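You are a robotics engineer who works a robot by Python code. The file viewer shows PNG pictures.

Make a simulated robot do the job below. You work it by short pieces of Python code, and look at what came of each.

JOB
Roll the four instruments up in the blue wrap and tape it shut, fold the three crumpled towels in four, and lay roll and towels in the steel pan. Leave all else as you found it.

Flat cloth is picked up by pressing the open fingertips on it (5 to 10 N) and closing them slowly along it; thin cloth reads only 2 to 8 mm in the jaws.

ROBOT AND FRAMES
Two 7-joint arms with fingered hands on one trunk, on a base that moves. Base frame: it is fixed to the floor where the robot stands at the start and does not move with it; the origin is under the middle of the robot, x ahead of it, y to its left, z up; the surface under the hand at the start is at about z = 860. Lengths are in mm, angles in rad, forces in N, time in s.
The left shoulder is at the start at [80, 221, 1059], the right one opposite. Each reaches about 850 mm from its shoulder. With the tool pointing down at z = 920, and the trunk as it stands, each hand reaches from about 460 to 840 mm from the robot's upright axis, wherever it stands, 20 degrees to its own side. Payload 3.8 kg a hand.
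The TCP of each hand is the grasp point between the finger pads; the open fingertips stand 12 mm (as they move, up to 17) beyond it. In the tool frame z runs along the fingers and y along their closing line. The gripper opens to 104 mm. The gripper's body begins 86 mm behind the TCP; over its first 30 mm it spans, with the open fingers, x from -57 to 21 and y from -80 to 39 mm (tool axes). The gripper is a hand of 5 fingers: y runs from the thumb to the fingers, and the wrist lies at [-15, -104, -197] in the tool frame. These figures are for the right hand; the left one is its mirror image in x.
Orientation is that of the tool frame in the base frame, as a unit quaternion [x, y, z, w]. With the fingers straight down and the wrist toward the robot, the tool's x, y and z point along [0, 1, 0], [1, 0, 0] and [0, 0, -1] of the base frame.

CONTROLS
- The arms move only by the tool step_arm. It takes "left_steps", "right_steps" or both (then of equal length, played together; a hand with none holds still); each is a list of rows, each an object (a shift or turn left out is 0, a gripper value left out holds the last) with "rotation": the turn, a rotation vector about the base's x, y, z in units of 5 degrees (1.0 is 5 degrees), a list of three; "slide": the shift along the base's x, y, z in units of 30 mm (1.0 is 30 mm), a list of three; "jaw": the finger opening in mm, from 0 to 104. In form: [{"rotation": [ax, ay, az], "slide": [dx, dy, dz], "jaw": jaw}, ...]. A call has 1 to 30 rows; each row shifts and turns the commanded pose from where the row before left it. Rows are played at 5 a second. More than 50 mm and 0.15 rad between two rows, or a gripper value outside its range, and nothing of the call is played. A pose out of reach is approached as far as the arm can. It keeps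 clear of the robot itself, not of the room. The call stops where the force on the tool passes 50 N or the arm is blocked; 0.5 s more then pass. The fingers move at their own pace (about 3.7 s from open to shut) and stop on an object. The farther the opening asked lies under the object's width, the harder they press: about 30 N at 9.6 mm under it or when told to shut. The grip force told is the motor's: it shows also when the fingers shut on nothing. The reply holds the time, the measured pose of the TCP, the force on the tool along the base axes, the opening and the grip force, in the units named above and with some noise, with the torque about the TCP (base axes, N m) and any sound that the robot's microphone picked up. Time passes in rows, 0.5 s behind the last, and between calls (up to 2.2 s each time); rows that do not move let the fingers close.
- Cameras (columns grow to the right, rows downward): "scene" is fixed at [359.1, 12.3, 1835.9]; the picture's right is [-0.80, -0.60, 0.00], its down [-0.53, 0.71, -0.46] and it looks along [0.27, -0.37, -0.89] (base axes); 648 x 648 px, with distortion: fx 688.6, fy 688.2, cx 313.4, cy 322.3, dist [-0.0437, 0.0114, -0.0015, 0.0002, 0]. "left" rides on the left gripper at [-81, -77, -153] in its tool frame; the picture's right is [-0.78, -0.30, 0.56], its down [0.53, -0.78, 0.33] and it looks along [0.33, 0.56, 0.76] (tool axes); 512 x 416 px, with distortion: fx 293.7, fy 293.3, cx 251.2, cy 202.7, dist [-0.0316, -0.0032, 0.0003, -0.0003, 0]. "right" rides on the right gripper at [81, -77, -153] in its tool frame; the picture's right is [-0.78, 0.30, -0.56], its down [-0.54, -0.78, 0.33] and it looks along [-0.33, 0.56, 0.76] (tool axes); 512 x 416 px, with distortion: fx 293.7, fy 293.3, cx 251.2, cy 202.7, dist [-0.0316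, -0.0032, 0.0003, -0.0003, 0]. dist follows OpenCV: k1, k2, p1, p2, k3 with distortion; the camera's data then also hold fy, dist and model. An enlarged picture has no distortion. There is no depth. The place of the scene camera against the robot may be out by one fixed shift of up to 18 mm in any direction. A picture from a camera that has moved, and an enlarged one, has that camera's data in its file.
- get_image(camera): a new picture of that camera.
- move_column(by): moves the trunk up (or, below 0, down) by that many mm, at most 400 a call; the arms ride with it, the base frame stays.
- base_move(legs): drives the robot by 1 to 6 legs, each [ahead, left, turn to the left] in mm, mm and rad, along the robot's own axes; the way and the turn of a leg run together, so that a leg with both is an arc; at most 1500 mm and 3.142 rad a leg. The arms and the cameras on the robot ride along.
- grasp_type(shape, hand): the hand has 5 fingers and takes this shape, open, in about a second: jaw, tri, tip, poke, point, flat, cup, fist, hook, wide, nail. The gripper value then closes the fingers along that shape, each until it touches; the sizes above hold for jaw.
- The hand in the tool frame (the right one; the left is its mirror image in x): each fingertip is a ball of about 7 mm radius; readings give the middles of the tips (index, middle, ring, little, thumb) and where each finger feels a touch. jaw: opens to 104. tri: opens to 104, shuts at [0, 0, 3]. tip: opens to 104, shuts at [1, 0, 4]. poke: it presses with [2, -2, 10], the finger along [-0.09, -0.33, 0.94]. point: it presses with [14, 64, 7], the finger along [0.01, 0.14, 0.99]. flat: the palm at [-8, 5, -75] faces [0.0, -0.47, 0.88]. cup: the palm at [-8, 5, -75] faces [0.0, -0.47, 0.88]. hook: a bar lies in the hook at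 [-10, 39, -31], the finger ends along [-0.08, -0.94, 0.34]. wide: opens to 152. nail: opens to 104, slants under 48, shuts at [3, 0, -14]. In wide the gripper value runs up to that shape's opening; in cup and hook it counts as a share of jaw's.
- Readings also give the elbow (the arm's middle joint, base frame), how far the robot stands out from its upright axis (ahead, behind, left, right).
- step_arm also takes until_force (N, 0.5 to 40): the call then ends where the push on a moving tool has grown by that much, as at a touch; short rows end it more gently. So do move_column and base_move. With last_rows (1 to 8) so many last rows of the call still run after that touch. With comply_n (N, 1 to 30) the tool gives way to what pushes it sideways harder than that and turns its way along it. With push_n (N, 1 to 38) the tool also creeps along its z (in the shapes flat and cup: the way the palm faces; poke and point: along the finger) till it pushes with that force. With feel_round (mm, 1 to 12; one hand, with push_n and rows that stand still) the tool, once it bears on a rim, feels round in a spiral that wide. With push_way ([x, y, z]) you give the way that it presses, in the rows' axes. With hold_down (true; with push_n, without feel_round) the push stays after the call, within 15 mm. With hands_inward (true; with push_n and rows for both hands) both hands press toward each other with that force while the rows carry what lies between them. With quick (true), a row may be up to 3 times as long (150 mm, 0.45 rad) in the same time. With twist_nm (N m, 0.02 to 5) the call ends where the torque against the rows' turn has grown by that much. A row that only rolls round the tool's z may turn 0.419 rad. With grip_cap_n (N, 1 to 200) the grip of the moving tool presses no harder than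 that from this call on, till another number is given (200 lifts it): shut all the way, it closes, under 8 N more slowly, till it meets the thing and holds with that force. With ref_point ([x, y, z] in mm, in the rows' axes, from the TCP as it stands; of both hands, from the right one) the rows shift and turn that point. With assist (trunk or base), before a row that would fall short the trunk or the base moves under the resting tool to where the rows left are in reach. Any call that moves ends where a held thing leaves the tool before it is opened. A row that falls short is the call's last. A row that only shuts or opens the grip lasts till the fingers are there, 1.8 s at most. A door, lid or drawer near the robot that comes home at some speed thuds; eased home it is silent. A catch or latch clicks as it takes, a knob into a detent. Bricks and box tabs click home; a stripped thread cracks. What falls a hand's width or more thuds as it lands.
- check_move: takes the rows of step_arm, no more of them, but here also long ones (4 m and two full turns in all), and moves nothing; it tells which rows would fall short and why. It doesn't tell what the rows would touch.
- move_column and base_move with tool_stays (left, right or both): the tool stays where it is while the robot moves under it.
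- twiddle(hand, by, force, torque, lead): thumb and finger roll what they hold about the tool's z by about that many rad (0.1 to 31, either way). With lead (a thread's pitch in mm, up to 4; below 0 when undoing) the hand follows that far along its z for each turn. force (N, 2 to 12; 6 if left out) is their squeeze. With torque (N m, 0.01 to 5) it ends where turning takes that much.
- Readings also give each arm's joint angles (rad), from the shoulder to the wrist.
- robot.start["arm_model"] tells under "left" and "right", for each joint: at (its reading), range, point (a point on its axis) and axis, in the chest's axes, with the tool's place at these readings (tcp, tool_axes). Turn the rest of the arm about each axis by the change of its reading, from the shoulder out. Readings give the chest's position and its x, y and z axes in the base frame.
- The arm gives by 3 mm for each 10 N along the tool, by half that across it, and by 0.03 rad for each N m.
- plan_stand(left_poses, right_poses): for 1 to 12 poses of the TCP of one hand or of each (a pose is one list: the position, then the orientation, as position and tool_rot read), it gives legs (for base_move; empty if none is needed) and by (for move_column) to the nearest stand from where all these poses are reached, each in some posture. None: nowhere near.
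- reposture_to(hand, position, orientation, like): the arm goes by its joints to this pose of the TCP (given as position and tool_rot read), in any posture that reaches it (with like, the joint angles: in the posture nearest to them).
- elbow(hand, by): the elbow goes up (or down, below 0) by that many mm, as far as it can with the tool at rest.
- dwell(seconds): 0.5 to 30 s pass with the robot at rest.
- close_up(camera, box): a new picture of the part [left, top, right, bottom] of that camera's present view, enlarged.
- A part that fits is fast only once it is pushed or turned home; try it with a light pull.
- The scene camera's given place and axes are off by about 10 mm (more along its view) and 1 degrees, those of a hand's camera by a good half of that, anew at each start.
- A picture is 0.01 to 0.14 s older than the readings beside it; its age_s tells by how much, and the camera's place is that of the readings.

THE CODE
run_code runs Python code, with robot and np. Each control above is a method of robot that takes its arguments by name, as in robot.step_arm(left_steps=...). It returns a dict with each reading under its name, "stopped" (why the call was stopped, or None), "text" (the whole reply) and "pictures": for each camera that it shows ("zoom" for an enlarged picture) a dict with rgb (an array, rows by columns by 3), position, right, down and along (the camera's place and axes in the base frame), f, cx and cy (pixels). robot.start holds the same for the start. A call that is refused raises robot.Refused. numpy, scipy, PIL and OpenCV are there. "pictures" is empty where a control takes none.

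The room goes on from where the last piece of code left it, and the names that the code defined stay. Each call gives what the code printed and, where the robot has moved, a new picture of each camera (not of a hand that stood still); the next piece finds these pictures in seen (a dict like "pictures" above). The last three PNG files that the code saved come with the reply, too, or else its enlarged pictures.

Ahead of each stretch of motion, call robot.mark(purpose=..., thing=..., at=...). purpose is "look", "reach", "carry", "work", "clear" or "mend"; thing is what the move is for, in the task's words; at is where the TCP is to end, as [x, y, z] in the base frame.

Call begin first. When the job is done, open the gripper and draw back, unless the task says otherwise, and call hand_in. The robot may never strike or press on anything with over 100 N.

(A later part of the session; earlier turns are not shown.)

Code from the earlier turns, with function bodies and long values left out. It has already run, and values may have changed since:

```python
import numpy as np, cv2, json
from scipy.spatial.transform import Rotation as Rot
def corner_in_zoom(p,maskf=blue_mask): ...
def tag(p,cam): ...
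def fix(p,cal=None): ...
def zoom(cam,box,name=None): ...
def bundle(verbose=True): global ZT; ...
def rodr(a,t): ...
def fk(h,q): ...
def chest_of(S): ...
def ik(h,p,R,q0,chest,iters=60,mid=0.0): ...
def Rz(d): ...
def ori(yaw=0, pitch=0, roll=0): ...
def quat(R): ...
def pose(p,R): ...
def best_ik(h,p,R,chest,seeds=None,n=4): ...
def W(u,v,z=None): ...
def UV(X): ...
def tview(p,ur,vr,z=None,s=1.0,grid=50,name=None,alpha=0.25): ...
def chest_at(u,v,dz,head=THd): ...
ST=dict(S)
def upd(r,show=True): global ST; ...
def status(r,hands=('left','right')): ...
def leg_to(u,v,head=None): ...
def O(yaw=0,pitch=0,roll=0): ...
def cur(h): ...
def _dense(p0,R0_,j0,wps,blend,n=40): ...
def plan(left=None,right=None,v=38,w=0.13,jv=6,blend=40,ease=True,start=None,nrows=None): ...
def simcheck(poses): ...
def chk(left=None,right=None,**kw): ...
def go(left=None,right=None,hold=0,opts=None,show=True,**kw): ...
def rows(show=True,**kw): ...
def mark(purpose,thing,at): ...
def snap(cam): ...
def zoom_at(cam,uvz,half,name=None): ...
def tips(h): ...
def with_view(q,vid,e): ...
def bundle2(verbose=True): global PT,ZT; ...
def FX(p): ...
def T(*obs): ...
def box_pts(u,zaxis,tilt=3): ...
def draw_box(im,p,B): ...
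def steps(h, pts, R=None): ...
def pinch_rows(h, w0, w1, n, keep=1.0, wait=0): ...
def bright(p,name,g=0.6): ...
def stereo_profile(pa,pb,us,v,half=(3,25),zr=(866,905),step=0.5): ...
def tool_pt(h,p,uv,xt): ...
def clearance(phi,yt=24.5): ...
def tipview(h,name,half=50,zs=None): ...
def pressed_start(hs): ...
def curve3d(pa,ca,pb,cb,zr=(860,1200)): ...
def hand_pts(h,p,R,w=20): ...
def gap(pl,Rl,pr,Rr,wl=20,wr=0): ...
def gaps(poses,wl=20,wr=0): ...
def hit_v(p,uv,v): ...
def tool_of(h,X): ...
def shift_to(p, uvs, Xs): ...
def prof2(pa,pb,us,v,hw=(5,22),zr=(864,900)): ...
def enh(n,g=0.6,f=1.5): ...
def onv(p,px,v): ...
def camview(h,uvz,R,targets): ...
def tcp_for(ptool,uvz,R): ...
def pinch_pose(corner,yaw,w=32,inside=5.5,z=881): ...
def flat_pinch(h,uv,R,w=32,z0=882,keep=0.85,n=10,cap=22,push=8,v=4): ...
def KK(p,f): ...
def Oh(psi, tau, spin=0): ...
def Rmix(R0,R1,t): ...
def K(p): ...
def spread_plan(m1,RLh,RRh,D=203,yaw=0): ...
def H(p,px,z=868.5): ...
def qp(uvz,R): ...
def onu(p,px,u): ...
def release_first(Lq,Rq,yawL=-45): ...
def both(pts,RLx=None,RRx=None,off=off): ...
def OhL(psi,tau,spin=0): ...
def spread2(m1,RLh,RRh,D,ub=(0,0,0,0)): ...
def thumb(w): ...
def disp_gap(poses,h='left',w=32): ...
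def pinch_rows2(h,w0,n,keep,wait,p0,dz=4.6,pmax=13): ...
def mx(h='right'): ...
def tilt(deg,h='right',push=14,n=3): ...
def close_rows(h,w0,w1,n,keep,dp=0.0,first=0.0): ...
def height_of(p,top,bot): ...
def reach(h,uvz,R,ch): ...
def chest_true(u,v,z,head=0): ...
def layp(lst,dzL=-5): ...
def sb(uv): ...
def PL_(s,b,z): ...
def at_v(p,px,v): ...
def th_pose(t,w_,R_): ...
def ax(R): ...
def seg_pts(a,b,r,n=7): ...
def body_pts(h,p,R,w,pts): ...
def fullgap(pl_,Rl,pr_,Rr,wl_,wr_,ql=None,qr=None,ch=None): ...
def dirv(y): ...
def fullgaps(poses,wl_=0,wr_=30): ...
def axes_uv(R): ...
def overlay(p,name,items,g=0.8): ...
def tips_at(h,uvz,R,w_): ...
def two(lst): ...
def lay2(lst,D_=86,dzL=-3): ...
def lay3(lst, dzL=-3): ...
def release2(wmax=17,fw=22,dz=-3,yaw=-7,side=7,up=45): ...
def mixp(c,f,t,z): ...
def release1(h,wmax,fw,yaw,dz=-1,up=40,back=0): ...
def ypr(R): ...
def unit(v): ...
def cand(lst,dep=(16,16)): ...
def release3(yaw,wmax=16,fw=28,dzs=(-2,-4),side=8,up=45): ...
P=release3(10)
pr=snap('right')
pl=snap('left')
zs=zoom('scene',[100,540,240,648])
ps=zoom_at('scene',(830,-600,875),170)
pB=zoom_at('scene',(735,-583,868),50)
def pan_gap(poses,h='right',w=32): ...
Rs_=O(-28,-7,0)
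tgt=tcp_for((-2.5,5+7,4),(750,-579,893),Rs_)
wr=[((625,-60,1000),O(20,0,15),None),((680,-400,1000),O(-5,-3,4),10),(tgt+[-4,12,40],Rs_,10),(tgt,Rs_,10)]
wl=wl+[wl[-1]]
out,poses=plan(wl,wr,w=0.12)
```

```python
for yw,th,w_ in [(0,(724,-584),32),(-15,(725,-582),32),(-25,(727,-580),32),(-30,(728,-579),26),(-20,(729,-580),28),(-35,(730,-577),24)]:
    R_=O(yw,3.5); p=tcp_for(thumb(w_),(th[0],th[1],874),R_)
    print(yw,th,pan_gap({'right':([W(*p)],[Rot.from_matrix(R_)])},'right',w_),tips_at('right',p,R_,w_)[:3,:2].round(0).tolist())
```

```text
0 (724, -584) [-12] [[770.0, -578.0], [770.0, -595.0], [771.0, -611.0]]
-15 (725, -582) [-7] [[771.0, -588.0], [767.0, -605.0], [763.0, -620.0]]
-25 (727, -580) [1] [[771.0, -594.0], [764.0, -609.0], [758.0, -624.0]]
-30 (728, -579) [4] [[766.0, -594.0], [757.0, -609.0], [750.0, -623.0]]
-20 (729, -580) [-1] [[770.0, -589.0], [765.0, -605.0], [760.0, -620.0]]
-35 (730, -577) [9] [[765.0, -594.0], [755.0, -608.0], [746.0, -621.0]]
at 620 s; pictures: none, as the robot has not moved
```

```python
wl=[((595,130,990),O(-20,0,-12),None),((600,10,1020),Rmix(O(-20,0,-12),OhL(-58,26),0.55),28),((622,-105,1008),Rmix(O(-20,0,-12),OhL(-58,26),0.95),34),((625,-115,1005),OhL(-58,26),34)]
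tgt=tcp_for((-2.5,5+7,4),(749,-578,885),Rs_)
wr=[((625,-60,1000),O(20,0,15),None),((680,-400,1000),O(-5,-3,4),10),(tgt+[-4,14,45],Rs_,10),(tgt,Rs_,10)]
mark('reach','pink towel',tgt)
r=go(left=wl,right=wr,w=0.12,v=[38,38,34,16],hold=1)
tipview('right','a.png',60); print(tips('right'))
```

```text
t 624.4 stopped: None
  left uvz [ 625.5 -116.  1005.1] ypr [ 31.8   0.1 -63.8] F [1.0, 0.8, -1.7] w 33.9 gf 0.1 q [ 1.32  1.21 -1.77  2.26 -0.2  -0.76  2.92]
  right uvz [ 741.2 -570.1  889.1] ypr [-27.9  -6.9   0.3] F [-0.2, 0.2, 0.0] w 9.8 gf 0.1 q [ 1.42  0.87 -1.65  1.3   1.01 -1.02  1.14]
  extra {"left joints allow a turn about the tool's z of": [0.524, -1.396], "right joints allow a turn about the tool's z of": [1.222, -1.396]}
[[ 753.8 -570.2  883.7]
 [ 745.8 -585.1  883.7]
 [ 739.8 -601.2  886.8]
 [ 735.8 -614.5  898.8]
 [ 729.1 -563.   888. ]]
at 624 s; pictures: scene, right, left, a.png
```

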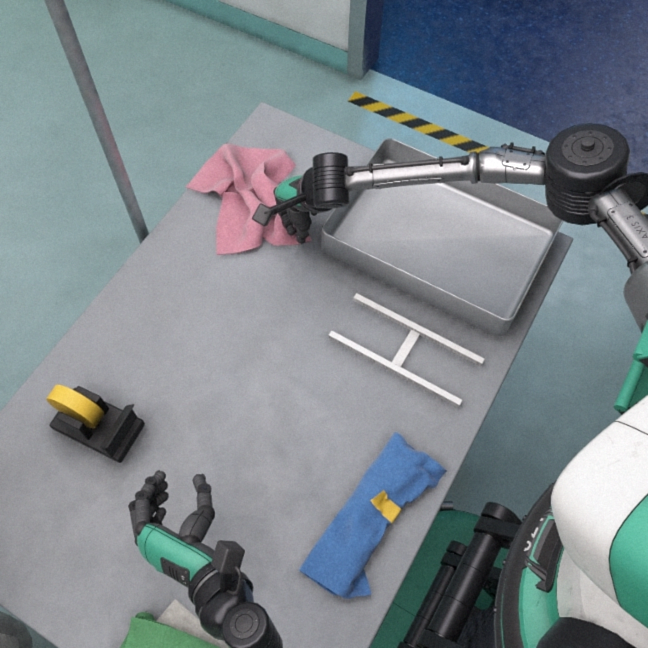

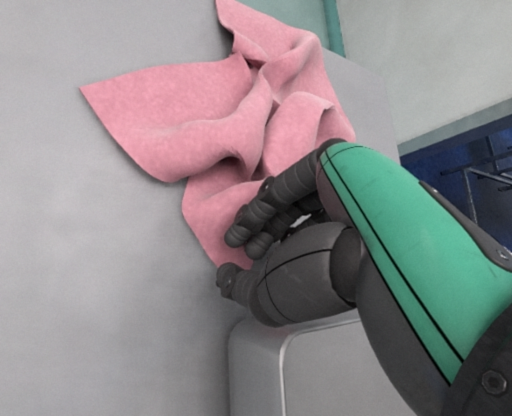

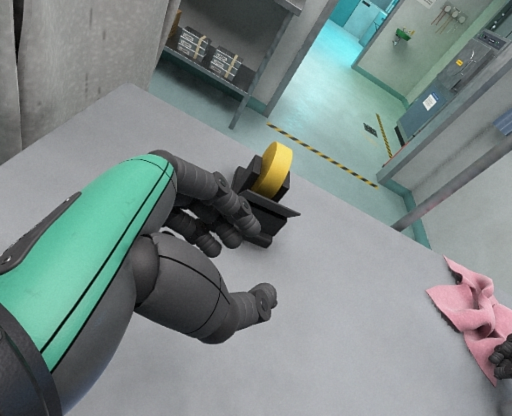

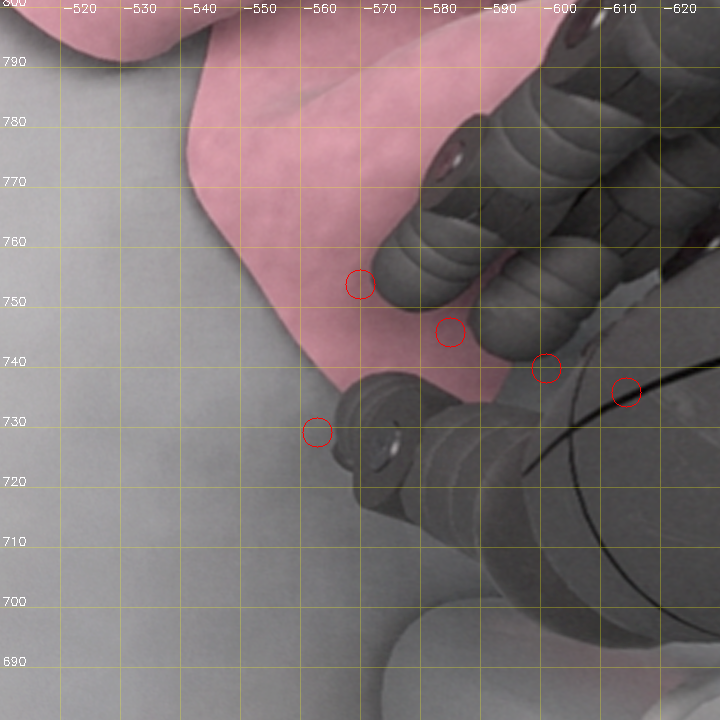

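```python
p0=UV(cur('right')[0])
mark('work','pink towel',p0+[-8,62,-8])
r=rows(right_steps=steps('right',[(p0+[0,0,-4],None),(p0+[0,0,-7.5],None)]),show=False)
def slide_rows(d,fr): return [{'slide':[float(x) for x in (W(*(np.array(d,float)*f))-W(0,0,0))/30]} for f in fr]
r=rows(right_steps=[{},{}]+slide_rows((-8,62,0),[0.08,0.16,0.18,0.18,0.18,0.14,0.08]),push_n=4)
p1=UV(cur('right')[0])
r=go(right=[(p1+[0,0,12],Rs_,None),(p1+[4,-6,22],O(-8,4.5),32)],v=10,w=0.1,jv=5.5,start=pressed_start(['right']))
tipview('right','a.png',60); print(tips('right'))
pB=zoom_at('scene',(735,-520,868),70); bright(pB,'b.png',0.9)
```

```text
t 627.9 stopped: None
  right uvz [ 731.2 -507.6  875.5] ypr [-28.1  -6.8   0.4] F [-0.3, -0.6, 3.3] w 10.1 gf 0.1 q [ 1.39  0.8  -1.64  1.38  0.92 -1.09  1.3 ]
  extra {"right joints allow a turn about the tool's z of": [1.222, -1.571]}
t 629.7 stopped: None
  right uvz [ 734.9 -513.8  896.7] ypr [-7.6  4.  -0.5] F [-0.2, 0.1, -0.2] w 30.0 gf 0.0 q [ 1.38  0.96 -1.65  1.56  0.76 -0.85  1.1 ]
  extra {"right joints allow a turn about the tool's z of": [1.92, -0.524]}
[[ 758.5 -510.9  894.7]
 [ 755.7 -528.   894.5]
 [ 755.  -545.4  897.5]
 [ 754.2 -558.8  911.2]
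 [ 711.  -510.7  891.9]]
at 630 s; pictures: scene, right, a.png, b.png
```

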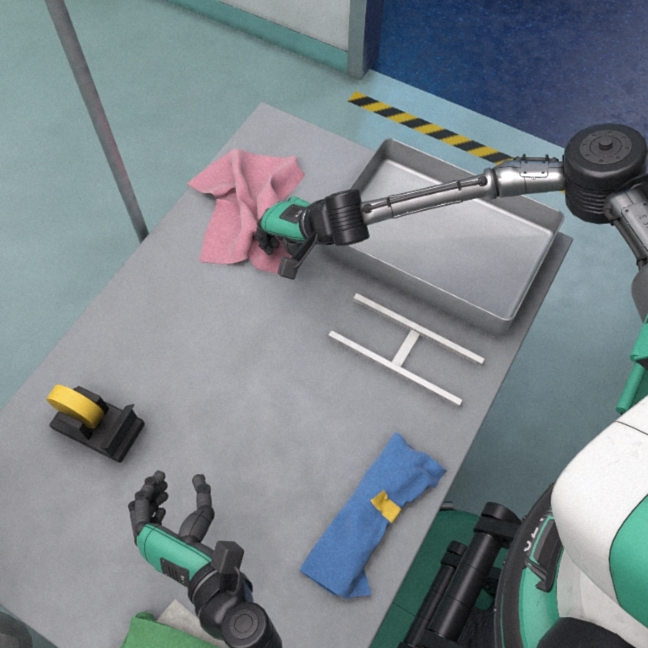

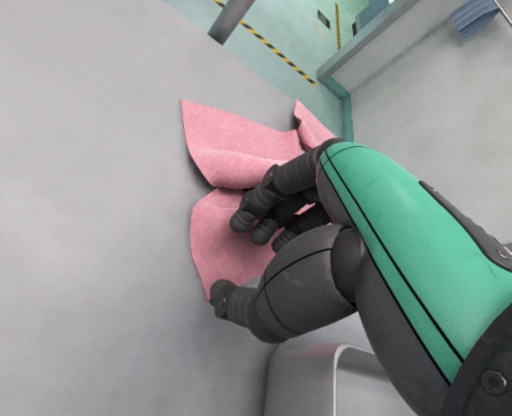

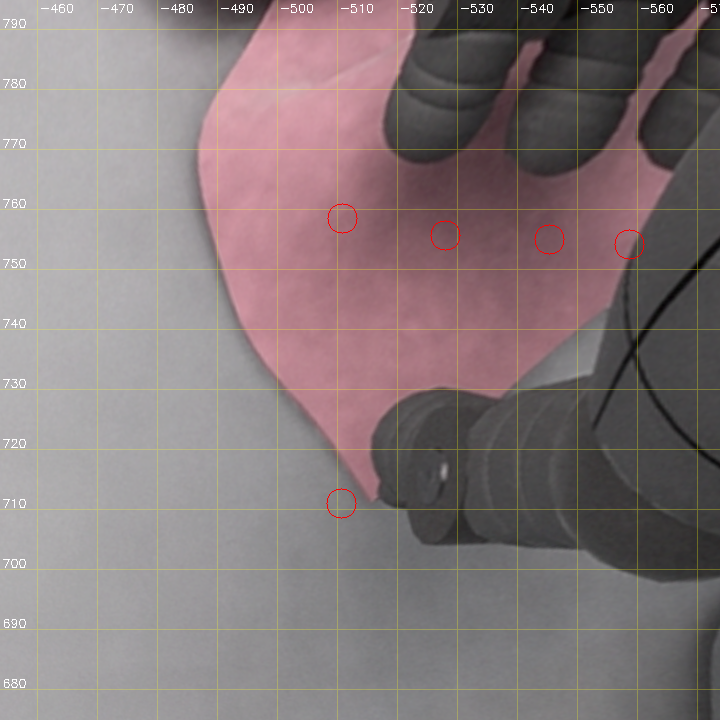

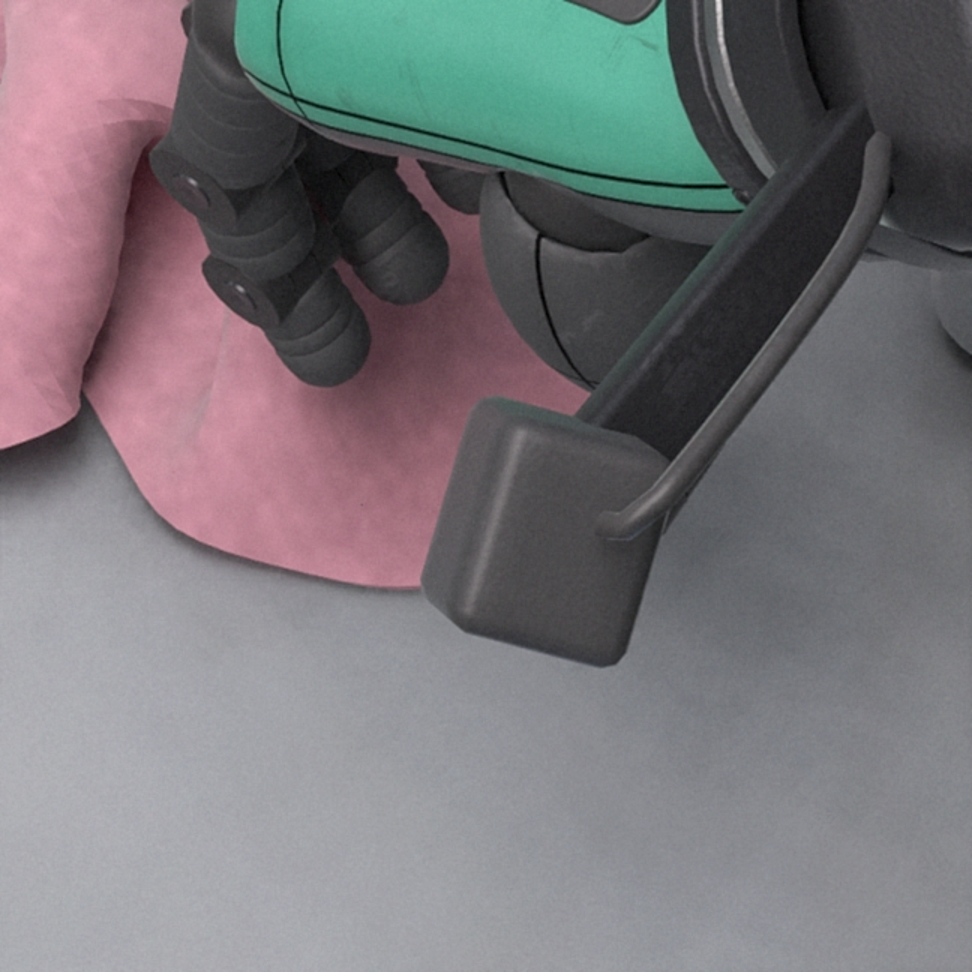

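```python
pp=pinch_pose((711,-516),-7,32,5.5); Rp=O(-7,4.5)
print(pp,pan_gap({'right':([W(pp[0],pp[1],876)],[Rot.from_matrix(Rp)])},'right',32))
mark('reach','pink towel',pp)
r=flat_pinch('right',pp[:2],Rp,w=32,z0=881,v=7)
zr=zoom('right',[130,150,330,312]); bright(zr,'a.png',0.7)
```

```text
(np.float64(739.2875653217777), np.float64(-519.4732762870467), 881) [32]
t 632.9 stopped: stopped in row 8 (right hand): the held thing left the tool; the commanded pose is now the measured one
  right uvz [ 745.7 -520.4  871.6] ypr [-7.2  4.8  0.3] F [0.2, 0.1, 0.8] w 13.3 gf 19.5 q [ 1.33  0.92 -1.65  1.47  0.74 -0.76  1.09]
  extra {"right joints allow a turn about the tool's z of": [1.745, -0.349], 'stopped in row 8 (right hand)': 'the held thing left the tool; the commanded pose is now the measured one'}
[None, None, None, None, [4.0, -36.2, 12.6]] [[6.5, 9.6, 1.9], [-10.6, 12.2, 2.1], [-28.0, 10.8, 0.5], [-42.1, 13.2, -12.2], [1.0, -0.5, -1.3]]
at 633 s; pictures: scene, right, a.png
```

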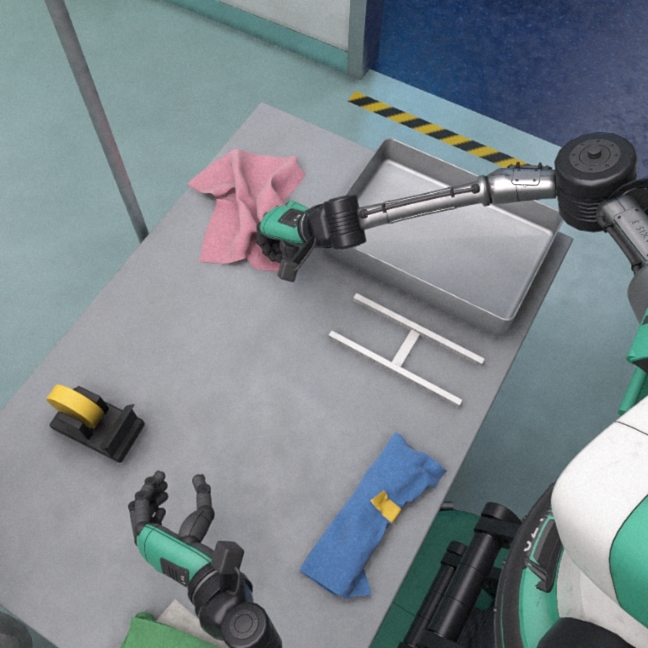

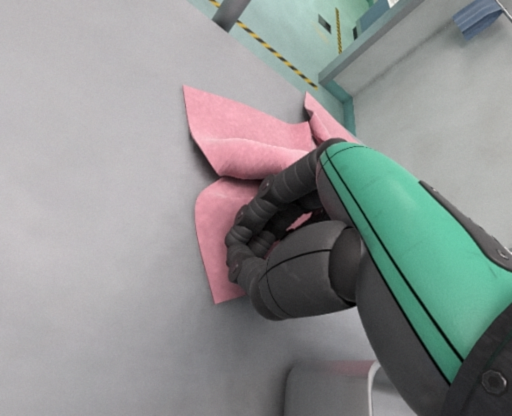

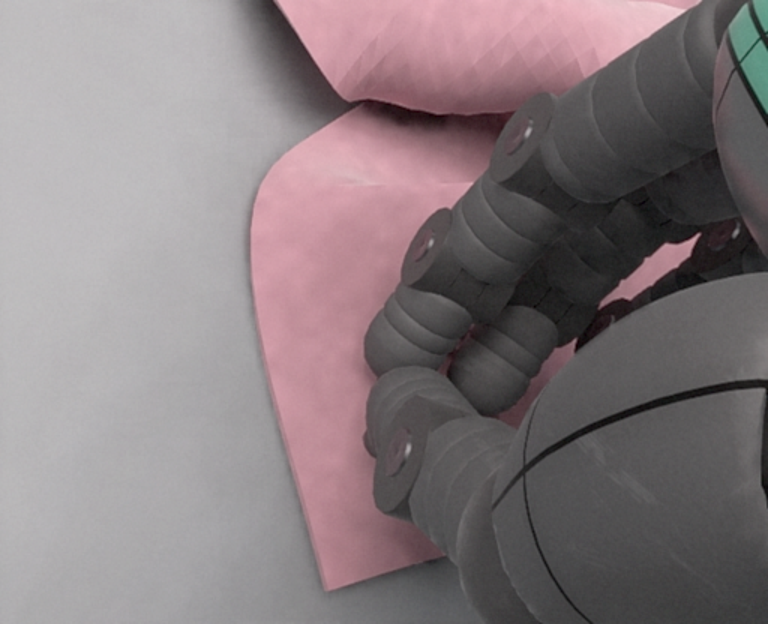

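```python
print([H(zr,K(p),z).tolist() for z in (864,868) for p in [(327,590),(440,557),(290,470),(255,300)]])
print(tips('right'),ST['right_wrist_force'],ST['right_grip_width'],ST['right_touch'])
pB=zoom_at('scene',(725,-515,868),40); bright(pB,'a.png',0.8)
```

```text
[[716.3, -515.6], [727.2, -534.1], [731.3, -504.8], [755.2, -491.4], [715.1, -513.6], [725.8, -531.6], [729.7, -503.1], [753.0, -490.0]]
[[ 756.1 -515.1  870.5]
 [ 756.6 -532.4  870.5]
 [ 752.9 -549.5  871.8]
 [ 752.5 -563.7  884.6]
 [ 745.2 -519.3  872.9]] [0.2, 0.1, 0.8] 13.3 [None, None, None, None, [4.0, -36.2, 12.6]]
at 633 s; pictures: a.png
```

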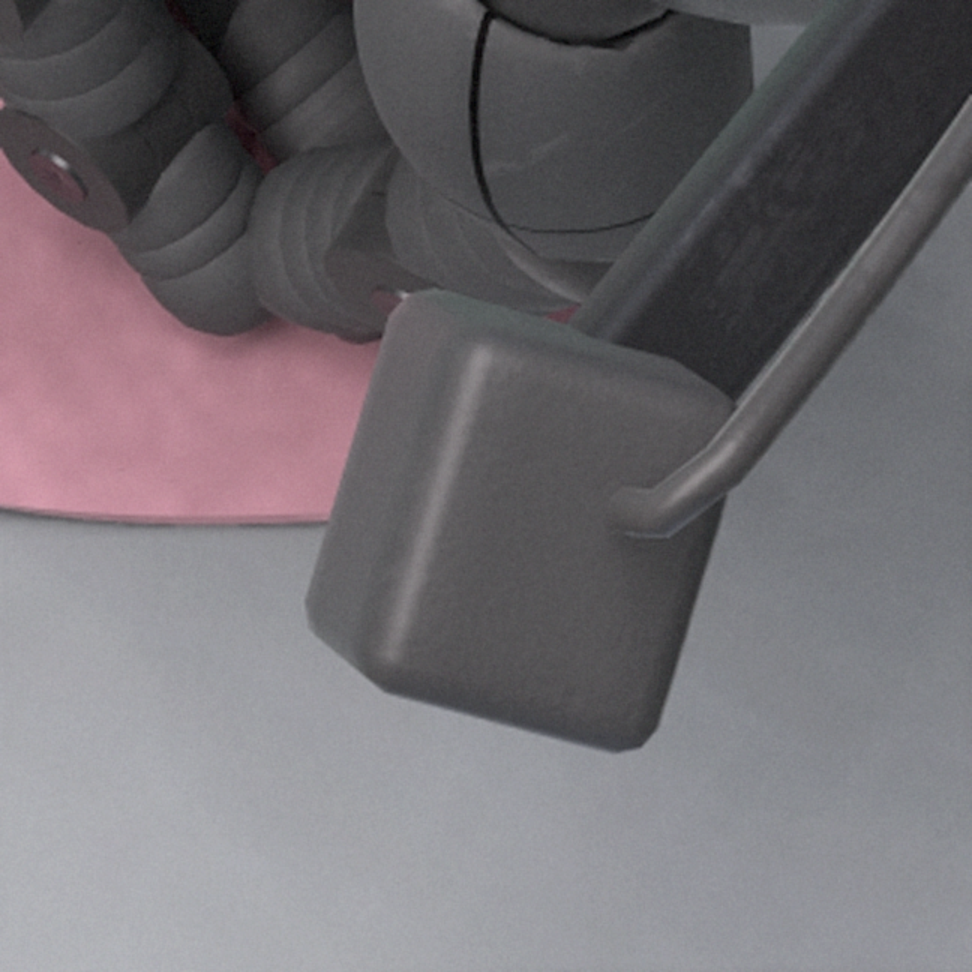

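```python
pp=pinch_pose((716,-515),-8,29,9.5); Rp=O(-8,4.5); p0=UV(cur('right')[0]); print(pp)
mark('mend','pink towel',pp)
e=np.array([pp[0],pp[1],0])
pts=[(p0+[0,0,4],None,Rp),(p0+[0,0,8],18,Rp),(e+[0,0,881],24,Rp),(e+[0,0,881],29,Rp),(e+[0,0,880],None,Rp),(e+[0,0,877],None,Rp),(e+[0,0,875],None,Rp)]
r=rows(right_steps=steps('right',pts),show=False)
r=rows(right_steps=[{},{},{}],push_n=6)
print(ST['right_touch'],np.array(ST['right_fingertips']).round(1).tolist(),tips('right'))
zr=zoom('right',[130,170,330,332]); bright(zr,'a.png',0.7)
```

```text
(np.float64(746.6983101309887), np.float64(-519.314366129762), 881)
t 635.9 stopped: None
  right uvz [ 746.3 -519.1  876.2] ypr [-7.9  4.3 -0.1] F [-1.1, 0.2, 6.8] w 26.9 gf 0.0 q [ 1.33  0.91 -1.64  1.47  0.75 -0.79  1.09]
  extra {'left_mean force': [1.28, 0.9, -1.8], 'right_mean force': [-0.81, 0.06, 4.92], "right joints allow a turn about the tool's z of": [1.745, -0.349]}
[None, None, None, None, [4.0, -36.2, 12.6]] [[5.6, 20.7, 4.2], [-11.1, 21.4, 4.3], [-28.0, 22.3, 1.2], [-42.7, 24.0, -12.1], [0.9, -21.9, 3.2]] [[ 767.8 -516.5  873.6]
 [ 766.2 -533.1  873.5]
 [ 764.6 -549.9  876.7]
 [ 763.3 -564.6  890.2]
 [ 725.  -515.3  871.4]]
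at 636 s; pictures: scene, right, a.png
```

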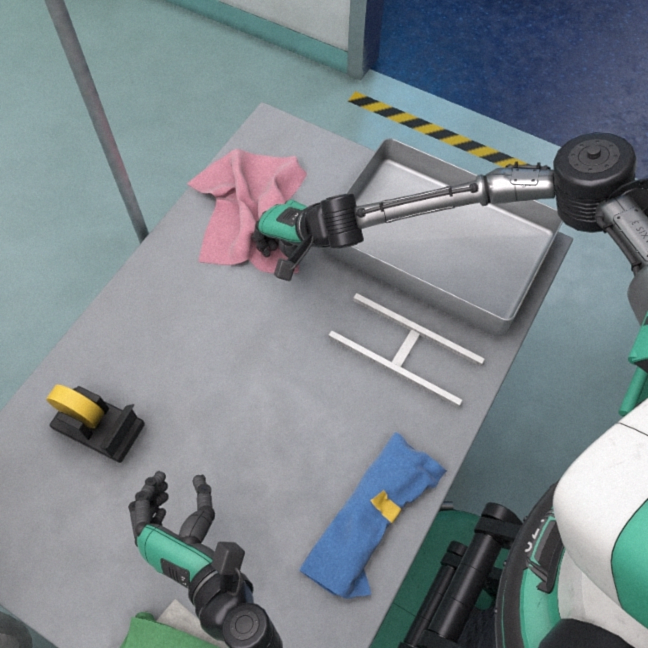

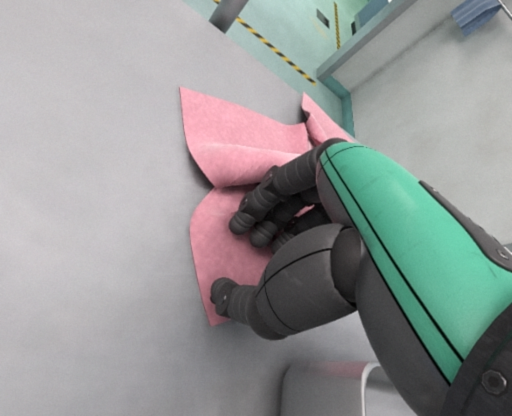

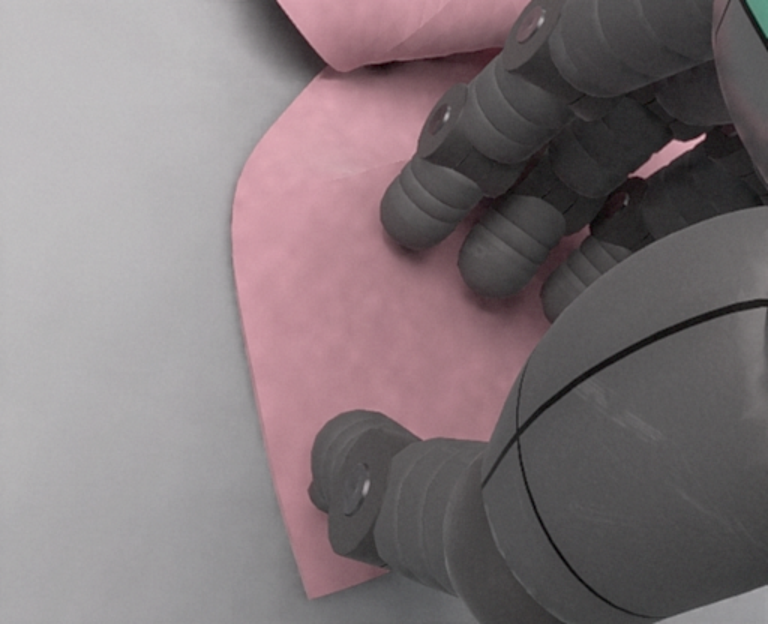

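```python
print('touch in last reply:',r.get('right_touch'))
mark('reach','pink towel',(758,-521,876))
r=rows(right_steps=pinch_rows('right',27,0,12,keep=0.85,wait=1)+[{},{}],push_n=7,grip_cap_n=22)
print(r.get('right_touch'),np.array(ST['right_fingertips']).round(1).tolist())
zr=zoom('right',[130,150,330,312]); bright(zr,'a.png',0.7)
```

```text
touch in last reply: None
t 639.6 stopped: stopped in row 9 (right hand): the held thing left the tool; the commanded pose is now the measured one
  right uvz [ 756.8 -519.   874.3] ypr [-7.9  4.9 -0. ] F [0.7, -0.5, 6.3] w 7.0 gf 0.0 q [ 1.33  0.89 -1.63  1.42  0.75 -0.77  1.08]
  extra {"right joints allow a turn about the tool's z of": [1.745, -0.349], 'stopped in row 9 (right hand)': 'the held thing left the tool; the commanded pose is now the measured one'}
None [[6.4, 12.0, 4.9], [-10.8, 12.1, 3.9], [-28.0, 11.7, 0.9], [-41.4, 14.9, -12.0], [0.3, -8.7, 1.8]]
at 640 s; pictures: scene, right, a.png
```

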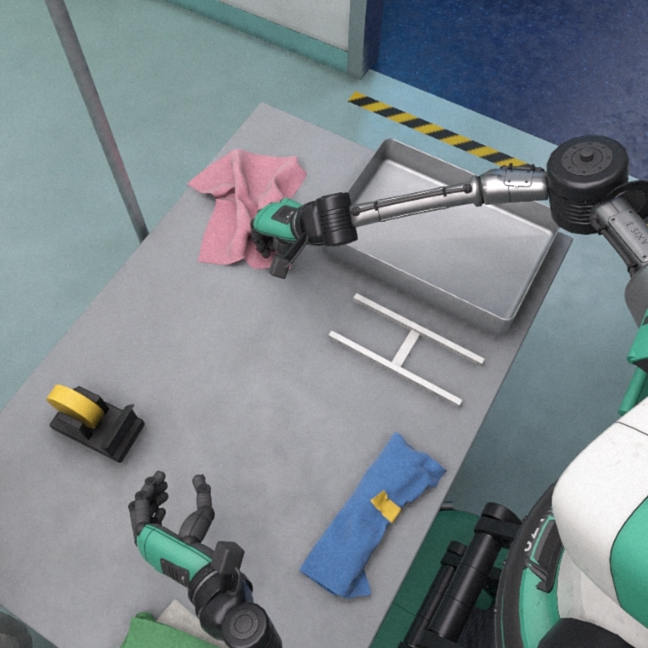

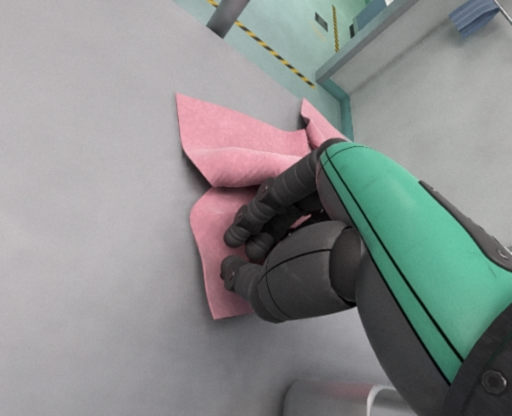

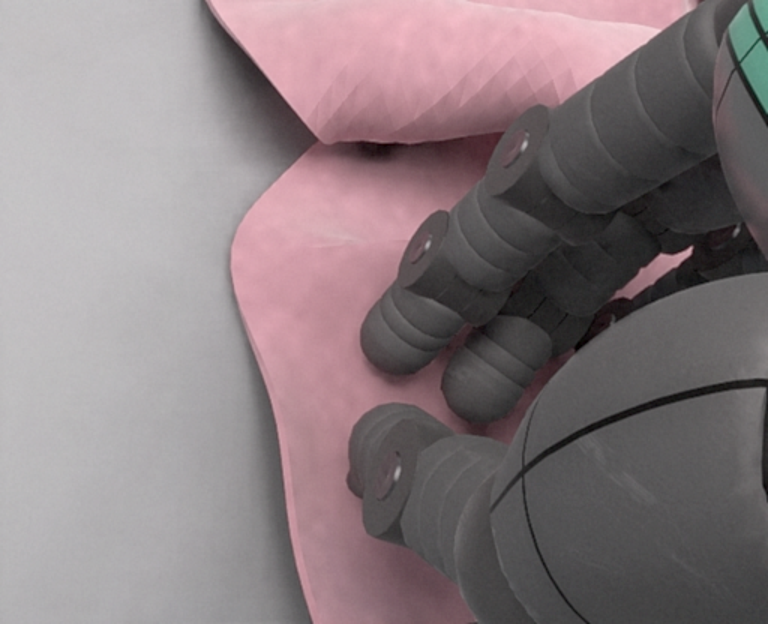

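```python
z2=zoom('right',[150,200,310,340]); bright(z2,'a.png',0.7)
fr=snap('right'); print(H(fr,(213.5,319),866),tips('right'))
```

```text
[ 719.9 -515.7] [[ 770.  -514.4  870.4]
 [ 767.6 -531.4  871.4]
 [ 764.6 -548.4  874.4]
 [ 764.9 -561.9  887.5]
 [ 748.4 -517.6  871.8]]
at 640 s; pictures: a.png
```

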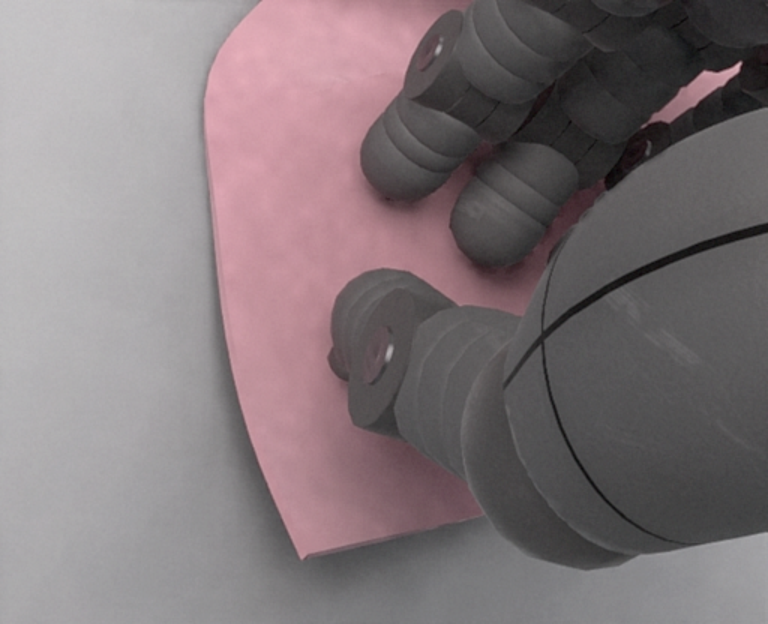

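```python
Rp=O(-10,0); pp=pinch_pose((719,-515.5),-10,38,10); p0=UV(cur('right')[0]); e=np.array([pp[0],pp[1],0]); print(pp)
mark('mend','pink towel',pp)
pts=[(p0+[0,0,4],None,Rmix(cur('right')[1],Rp,0.4)),(p0+[0,0,9],13,Rp),(e+[0,0,885],19,Rp),(e+[0,0,885],25,Rp),(e+[0,0,885],31,Rp),(e+[0,0,884],38,Rp),(e+[0,0,881],None,Rp),(e+[0,0,877],None,Rp),(e+[0,0,875],None,Rp)]
r=rows(right_steps=steps('right',pts),show=False)
r=rows(right_steps=[{},{},{}],push_n=6)
print(np.array(ST['right_fingertips']).round(1).tolist(),tips('right'))
zr=zoom('right',[130,150,330,340]); bright(zr,'a.png',0.7)
```

```text
(np.float64(754.4530791084395), np.float64(-521.7513343960095), 881)
t 643.6 stopped: None
  right uvz [ 753.9 -522.6  874.7] ypr [-9.9  0.1 -0.1] F [-0.8, -0.3, 4.9] w 38.6 gf 0.1 q [ 1.34  0.86 -1.62  1.36  0.88 -0.84  0.99]
  extra {'left_mean force': [1.42, 0.92, -2.0], 'right_mean force': [-0.68, 0.18, 5.49], "right joints allow a turn about the tool's z of": [1.571, -1.396]}
[[6.6, 26.5, 3.9], [-10.6, 26.2, 3.8], [-28.3, 25.3, 0.9], [-42.4, 29.3, -11.8], [0.5, -26.4, 2.6]] [[ 781.2 -520.7  870.8]
 [ 777.9 -537.6  871. ]
 [ 774.  -554.8  873.9]
 [ 775.5 -569.4  886.6]
 [ 728.  -517.6  872.1]]
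at 644 s; pictures: scene, right, a.png
```

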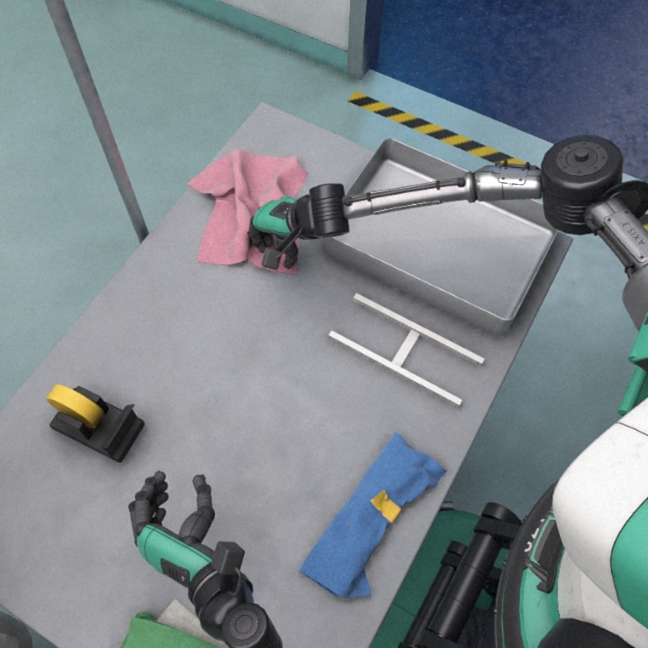

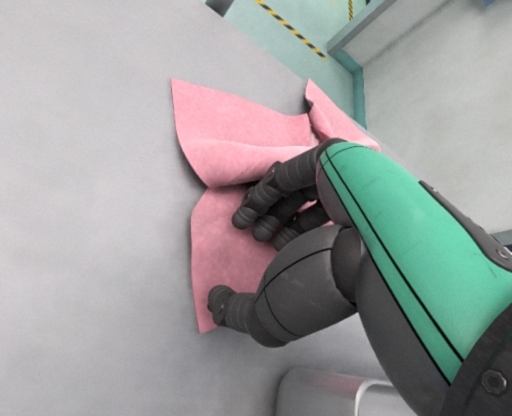

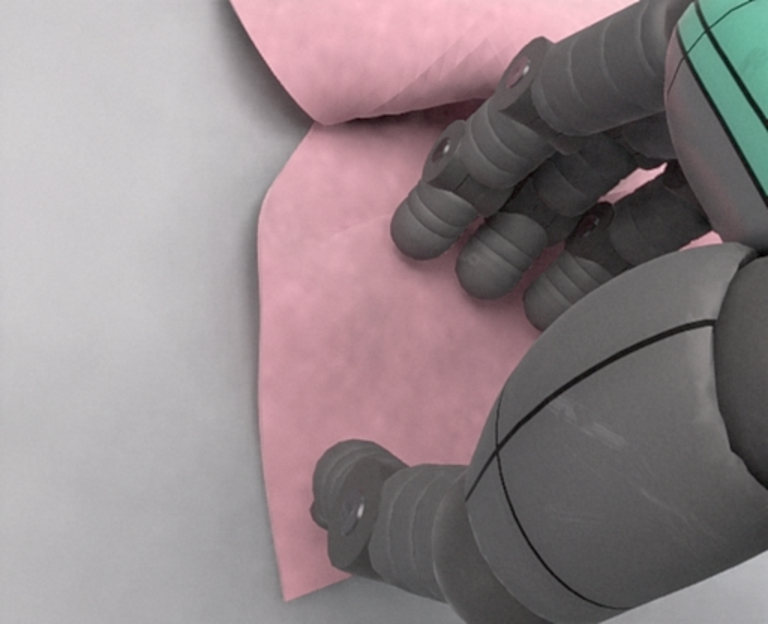

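```python
mark('reach','pink towel',(740,-520,875))
r=rows(right_steps=pinch_rows('right',38,16,8,keep=-0.8,wait=1),push_n=7,grip_cap_n=22)
print(np.array(ST['right_fingertips']).round(1).tolist(),tips('right'))
zr=zoom('right',[130,150,330,340]); bright(zr,'a.png',0.7)
```

```text
t 646.0 stopped: None
  right uvz [ 745.8 -521.   873.2] ypr [-9.9  0.  -0.2] F [0.5, -0.6, 5.9] w 13.7 gf 4.3 q [ 1.34  0.88 -1.62  1.41  0.86 -0.85  1.02]
  extra {"right joints allow a turn about the tool's z of": [1.571, -1.396]}
[[6.2, 8.7, 2.2], [-10.4, 12.9, 2.5], [-27.8, 10.6, 0.0], [-43.1, 12.4, -12.0], [1.1, -2.6, -1.5]] [[ 755.5 -516.4  871. ]
 [ 756.7 -533.5  870.7]
 [ 751.5 -550.2  873.3]
 [ 750.6 -565.6  885.3]
 [ 743.5 -519.5  874.7]]
at 646 s; pictures: scene, right, a.png
```

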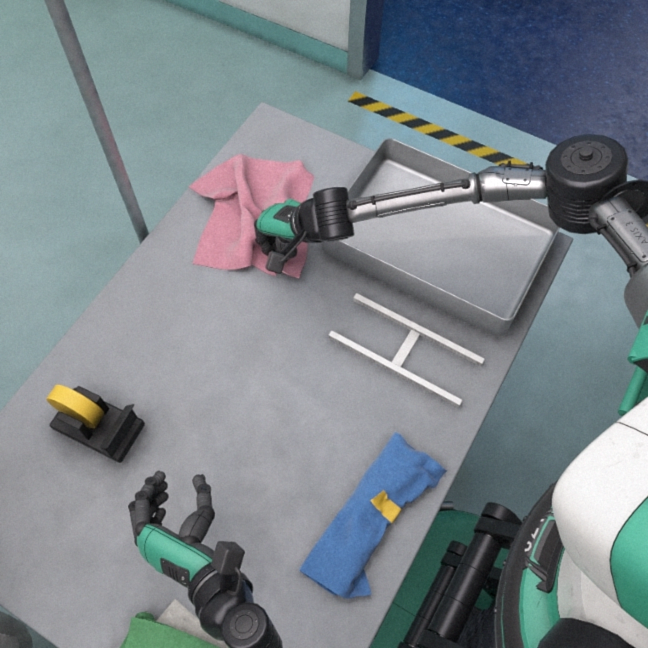

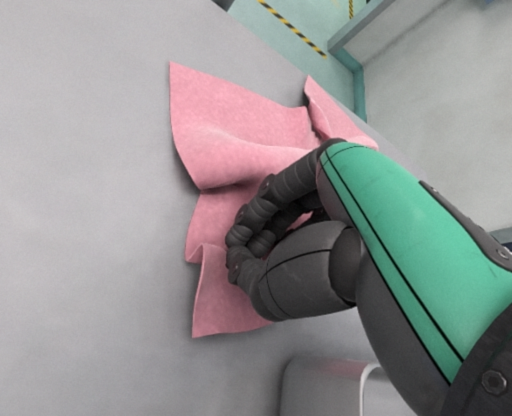

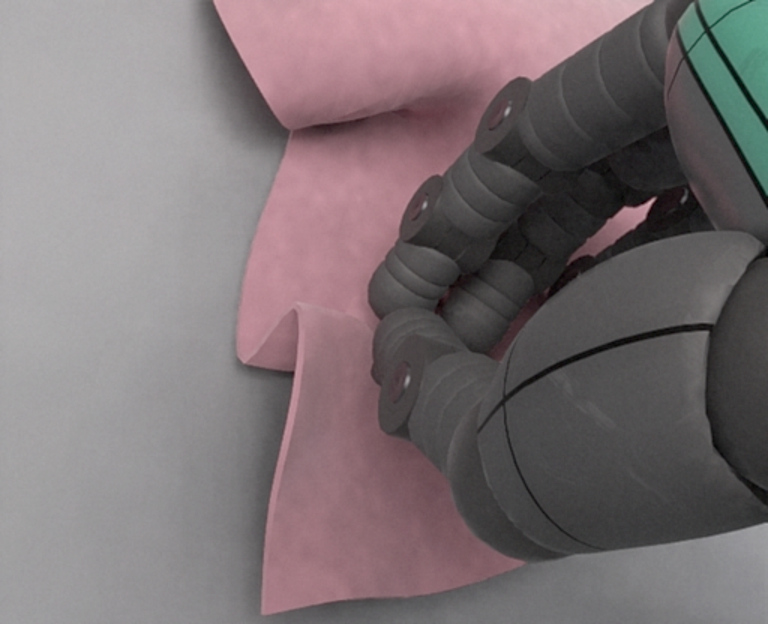

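```python
r=rows(right_steps=[{'jaw':8},{'jaw':3},{'jaw':0},{},{}],grip_cap_n=22)
print(np.array(ST['right_fingertips']).round(1).tolist())
p0=UV(cur('right')[0])
r=rows(right_steps=steps('right',[(p0+[0,0,3],None),(p0+[0,0,9],None),(p0+[0,0,17],None),(p0+[0,0,24],None)]))
print(np.array(ST['right_fingertips']).round(1).tolist())
zr=zoom('right',[130,150,330,340]); bright(zr,'a.png',0.7)
```

```text
t 648.5 stopped: stopped in row 5 (right hand): the held thing left the tool; the commanded pose is now the measured one
  right uvz [ 746.4 -521.2  875.3] ypr [-9.9  0.2 -0.2] F [0.2, 0.0, 1.3] w 0.0 gf 22.1 q [ 1.34  0.88 -1.61  1.41  0.85 -0.85  1.02]
  extra {'left_mean force': [1.52, 0.56, -1.71], 'right_mean force': [0.04, -0.41, 6.32], "right joints allow a turn about the tool's z of": [1.571, -1.396], 'stopped in row 5 (right hand)': 'the held thing left the tool; the commanded pose is now the measured one'}
[[6.8, 2.3, 3.7], [-11.1, 1.9, 4.8], [-27.4, 0.1, 1.5], [-43.0, 1.7, -12.0], [-0.9, -3.6, 4.5]]
t 650.0 stopped: None
  right uvz [ 746.1 -521.4  897.8] ypr [-9.9  0.1 -0.1] F [-0.4, 0.2, -0.2] w 0.0 gf 2.7 q [ 1.37  0.91 -1.59  1.45  0.88 -0.89  1.  ]
  extra {"right joints allow a turn about the tool's z of": [1.571, -1.396]}
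[[7.1, 4.0, 4.1], [-12.1, 4.3, 5.2], [-27.9, 3.3, 0.3], [-42.8, 6.5, -12.2], [-1.3, -5.3, 2.9]]
at 650 s; pictures: scene, right, a.png
```

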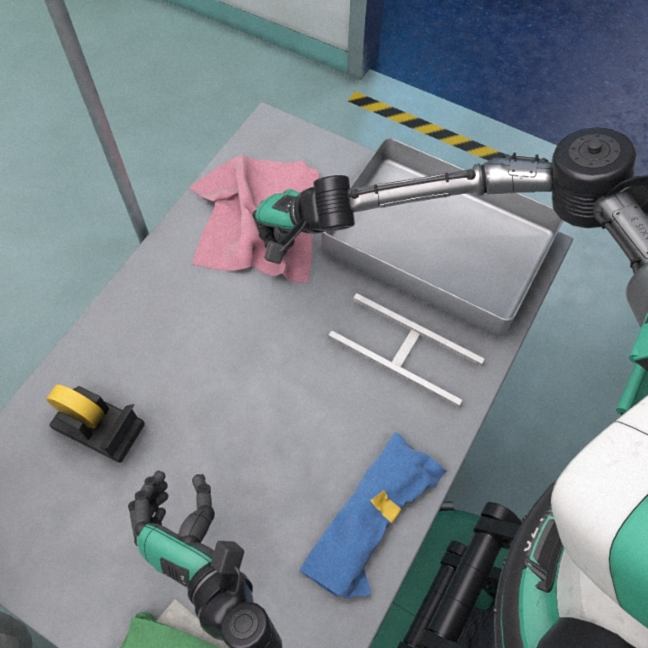

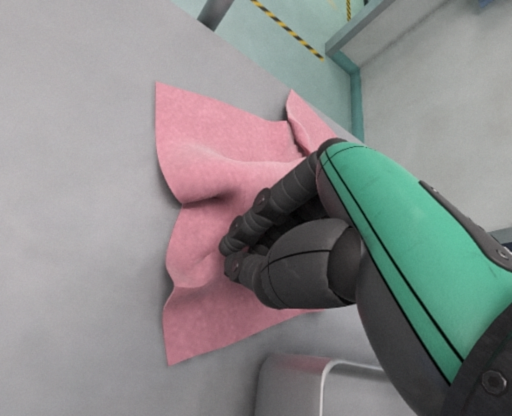

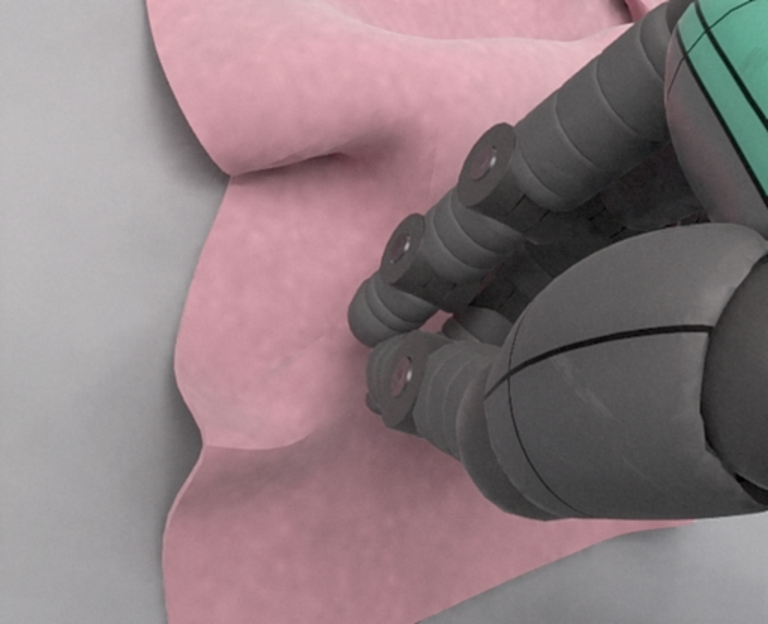

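```python
zl=zoom('left',[412,270,512,400]); bright(zl,'a.png',0.7)
zs=zoom_at('scene',(745,-520,875),80); bright(zs,'b.png',0.8)
zs2=zoom_at('scene',(810,-560,875),170); tview(zs2,(660,1000),(-740,-400),z=869,s=2.5,grid=50,name='c.png');
```

```text
at 651 s; pictures: a.png, b.png, c.png
```

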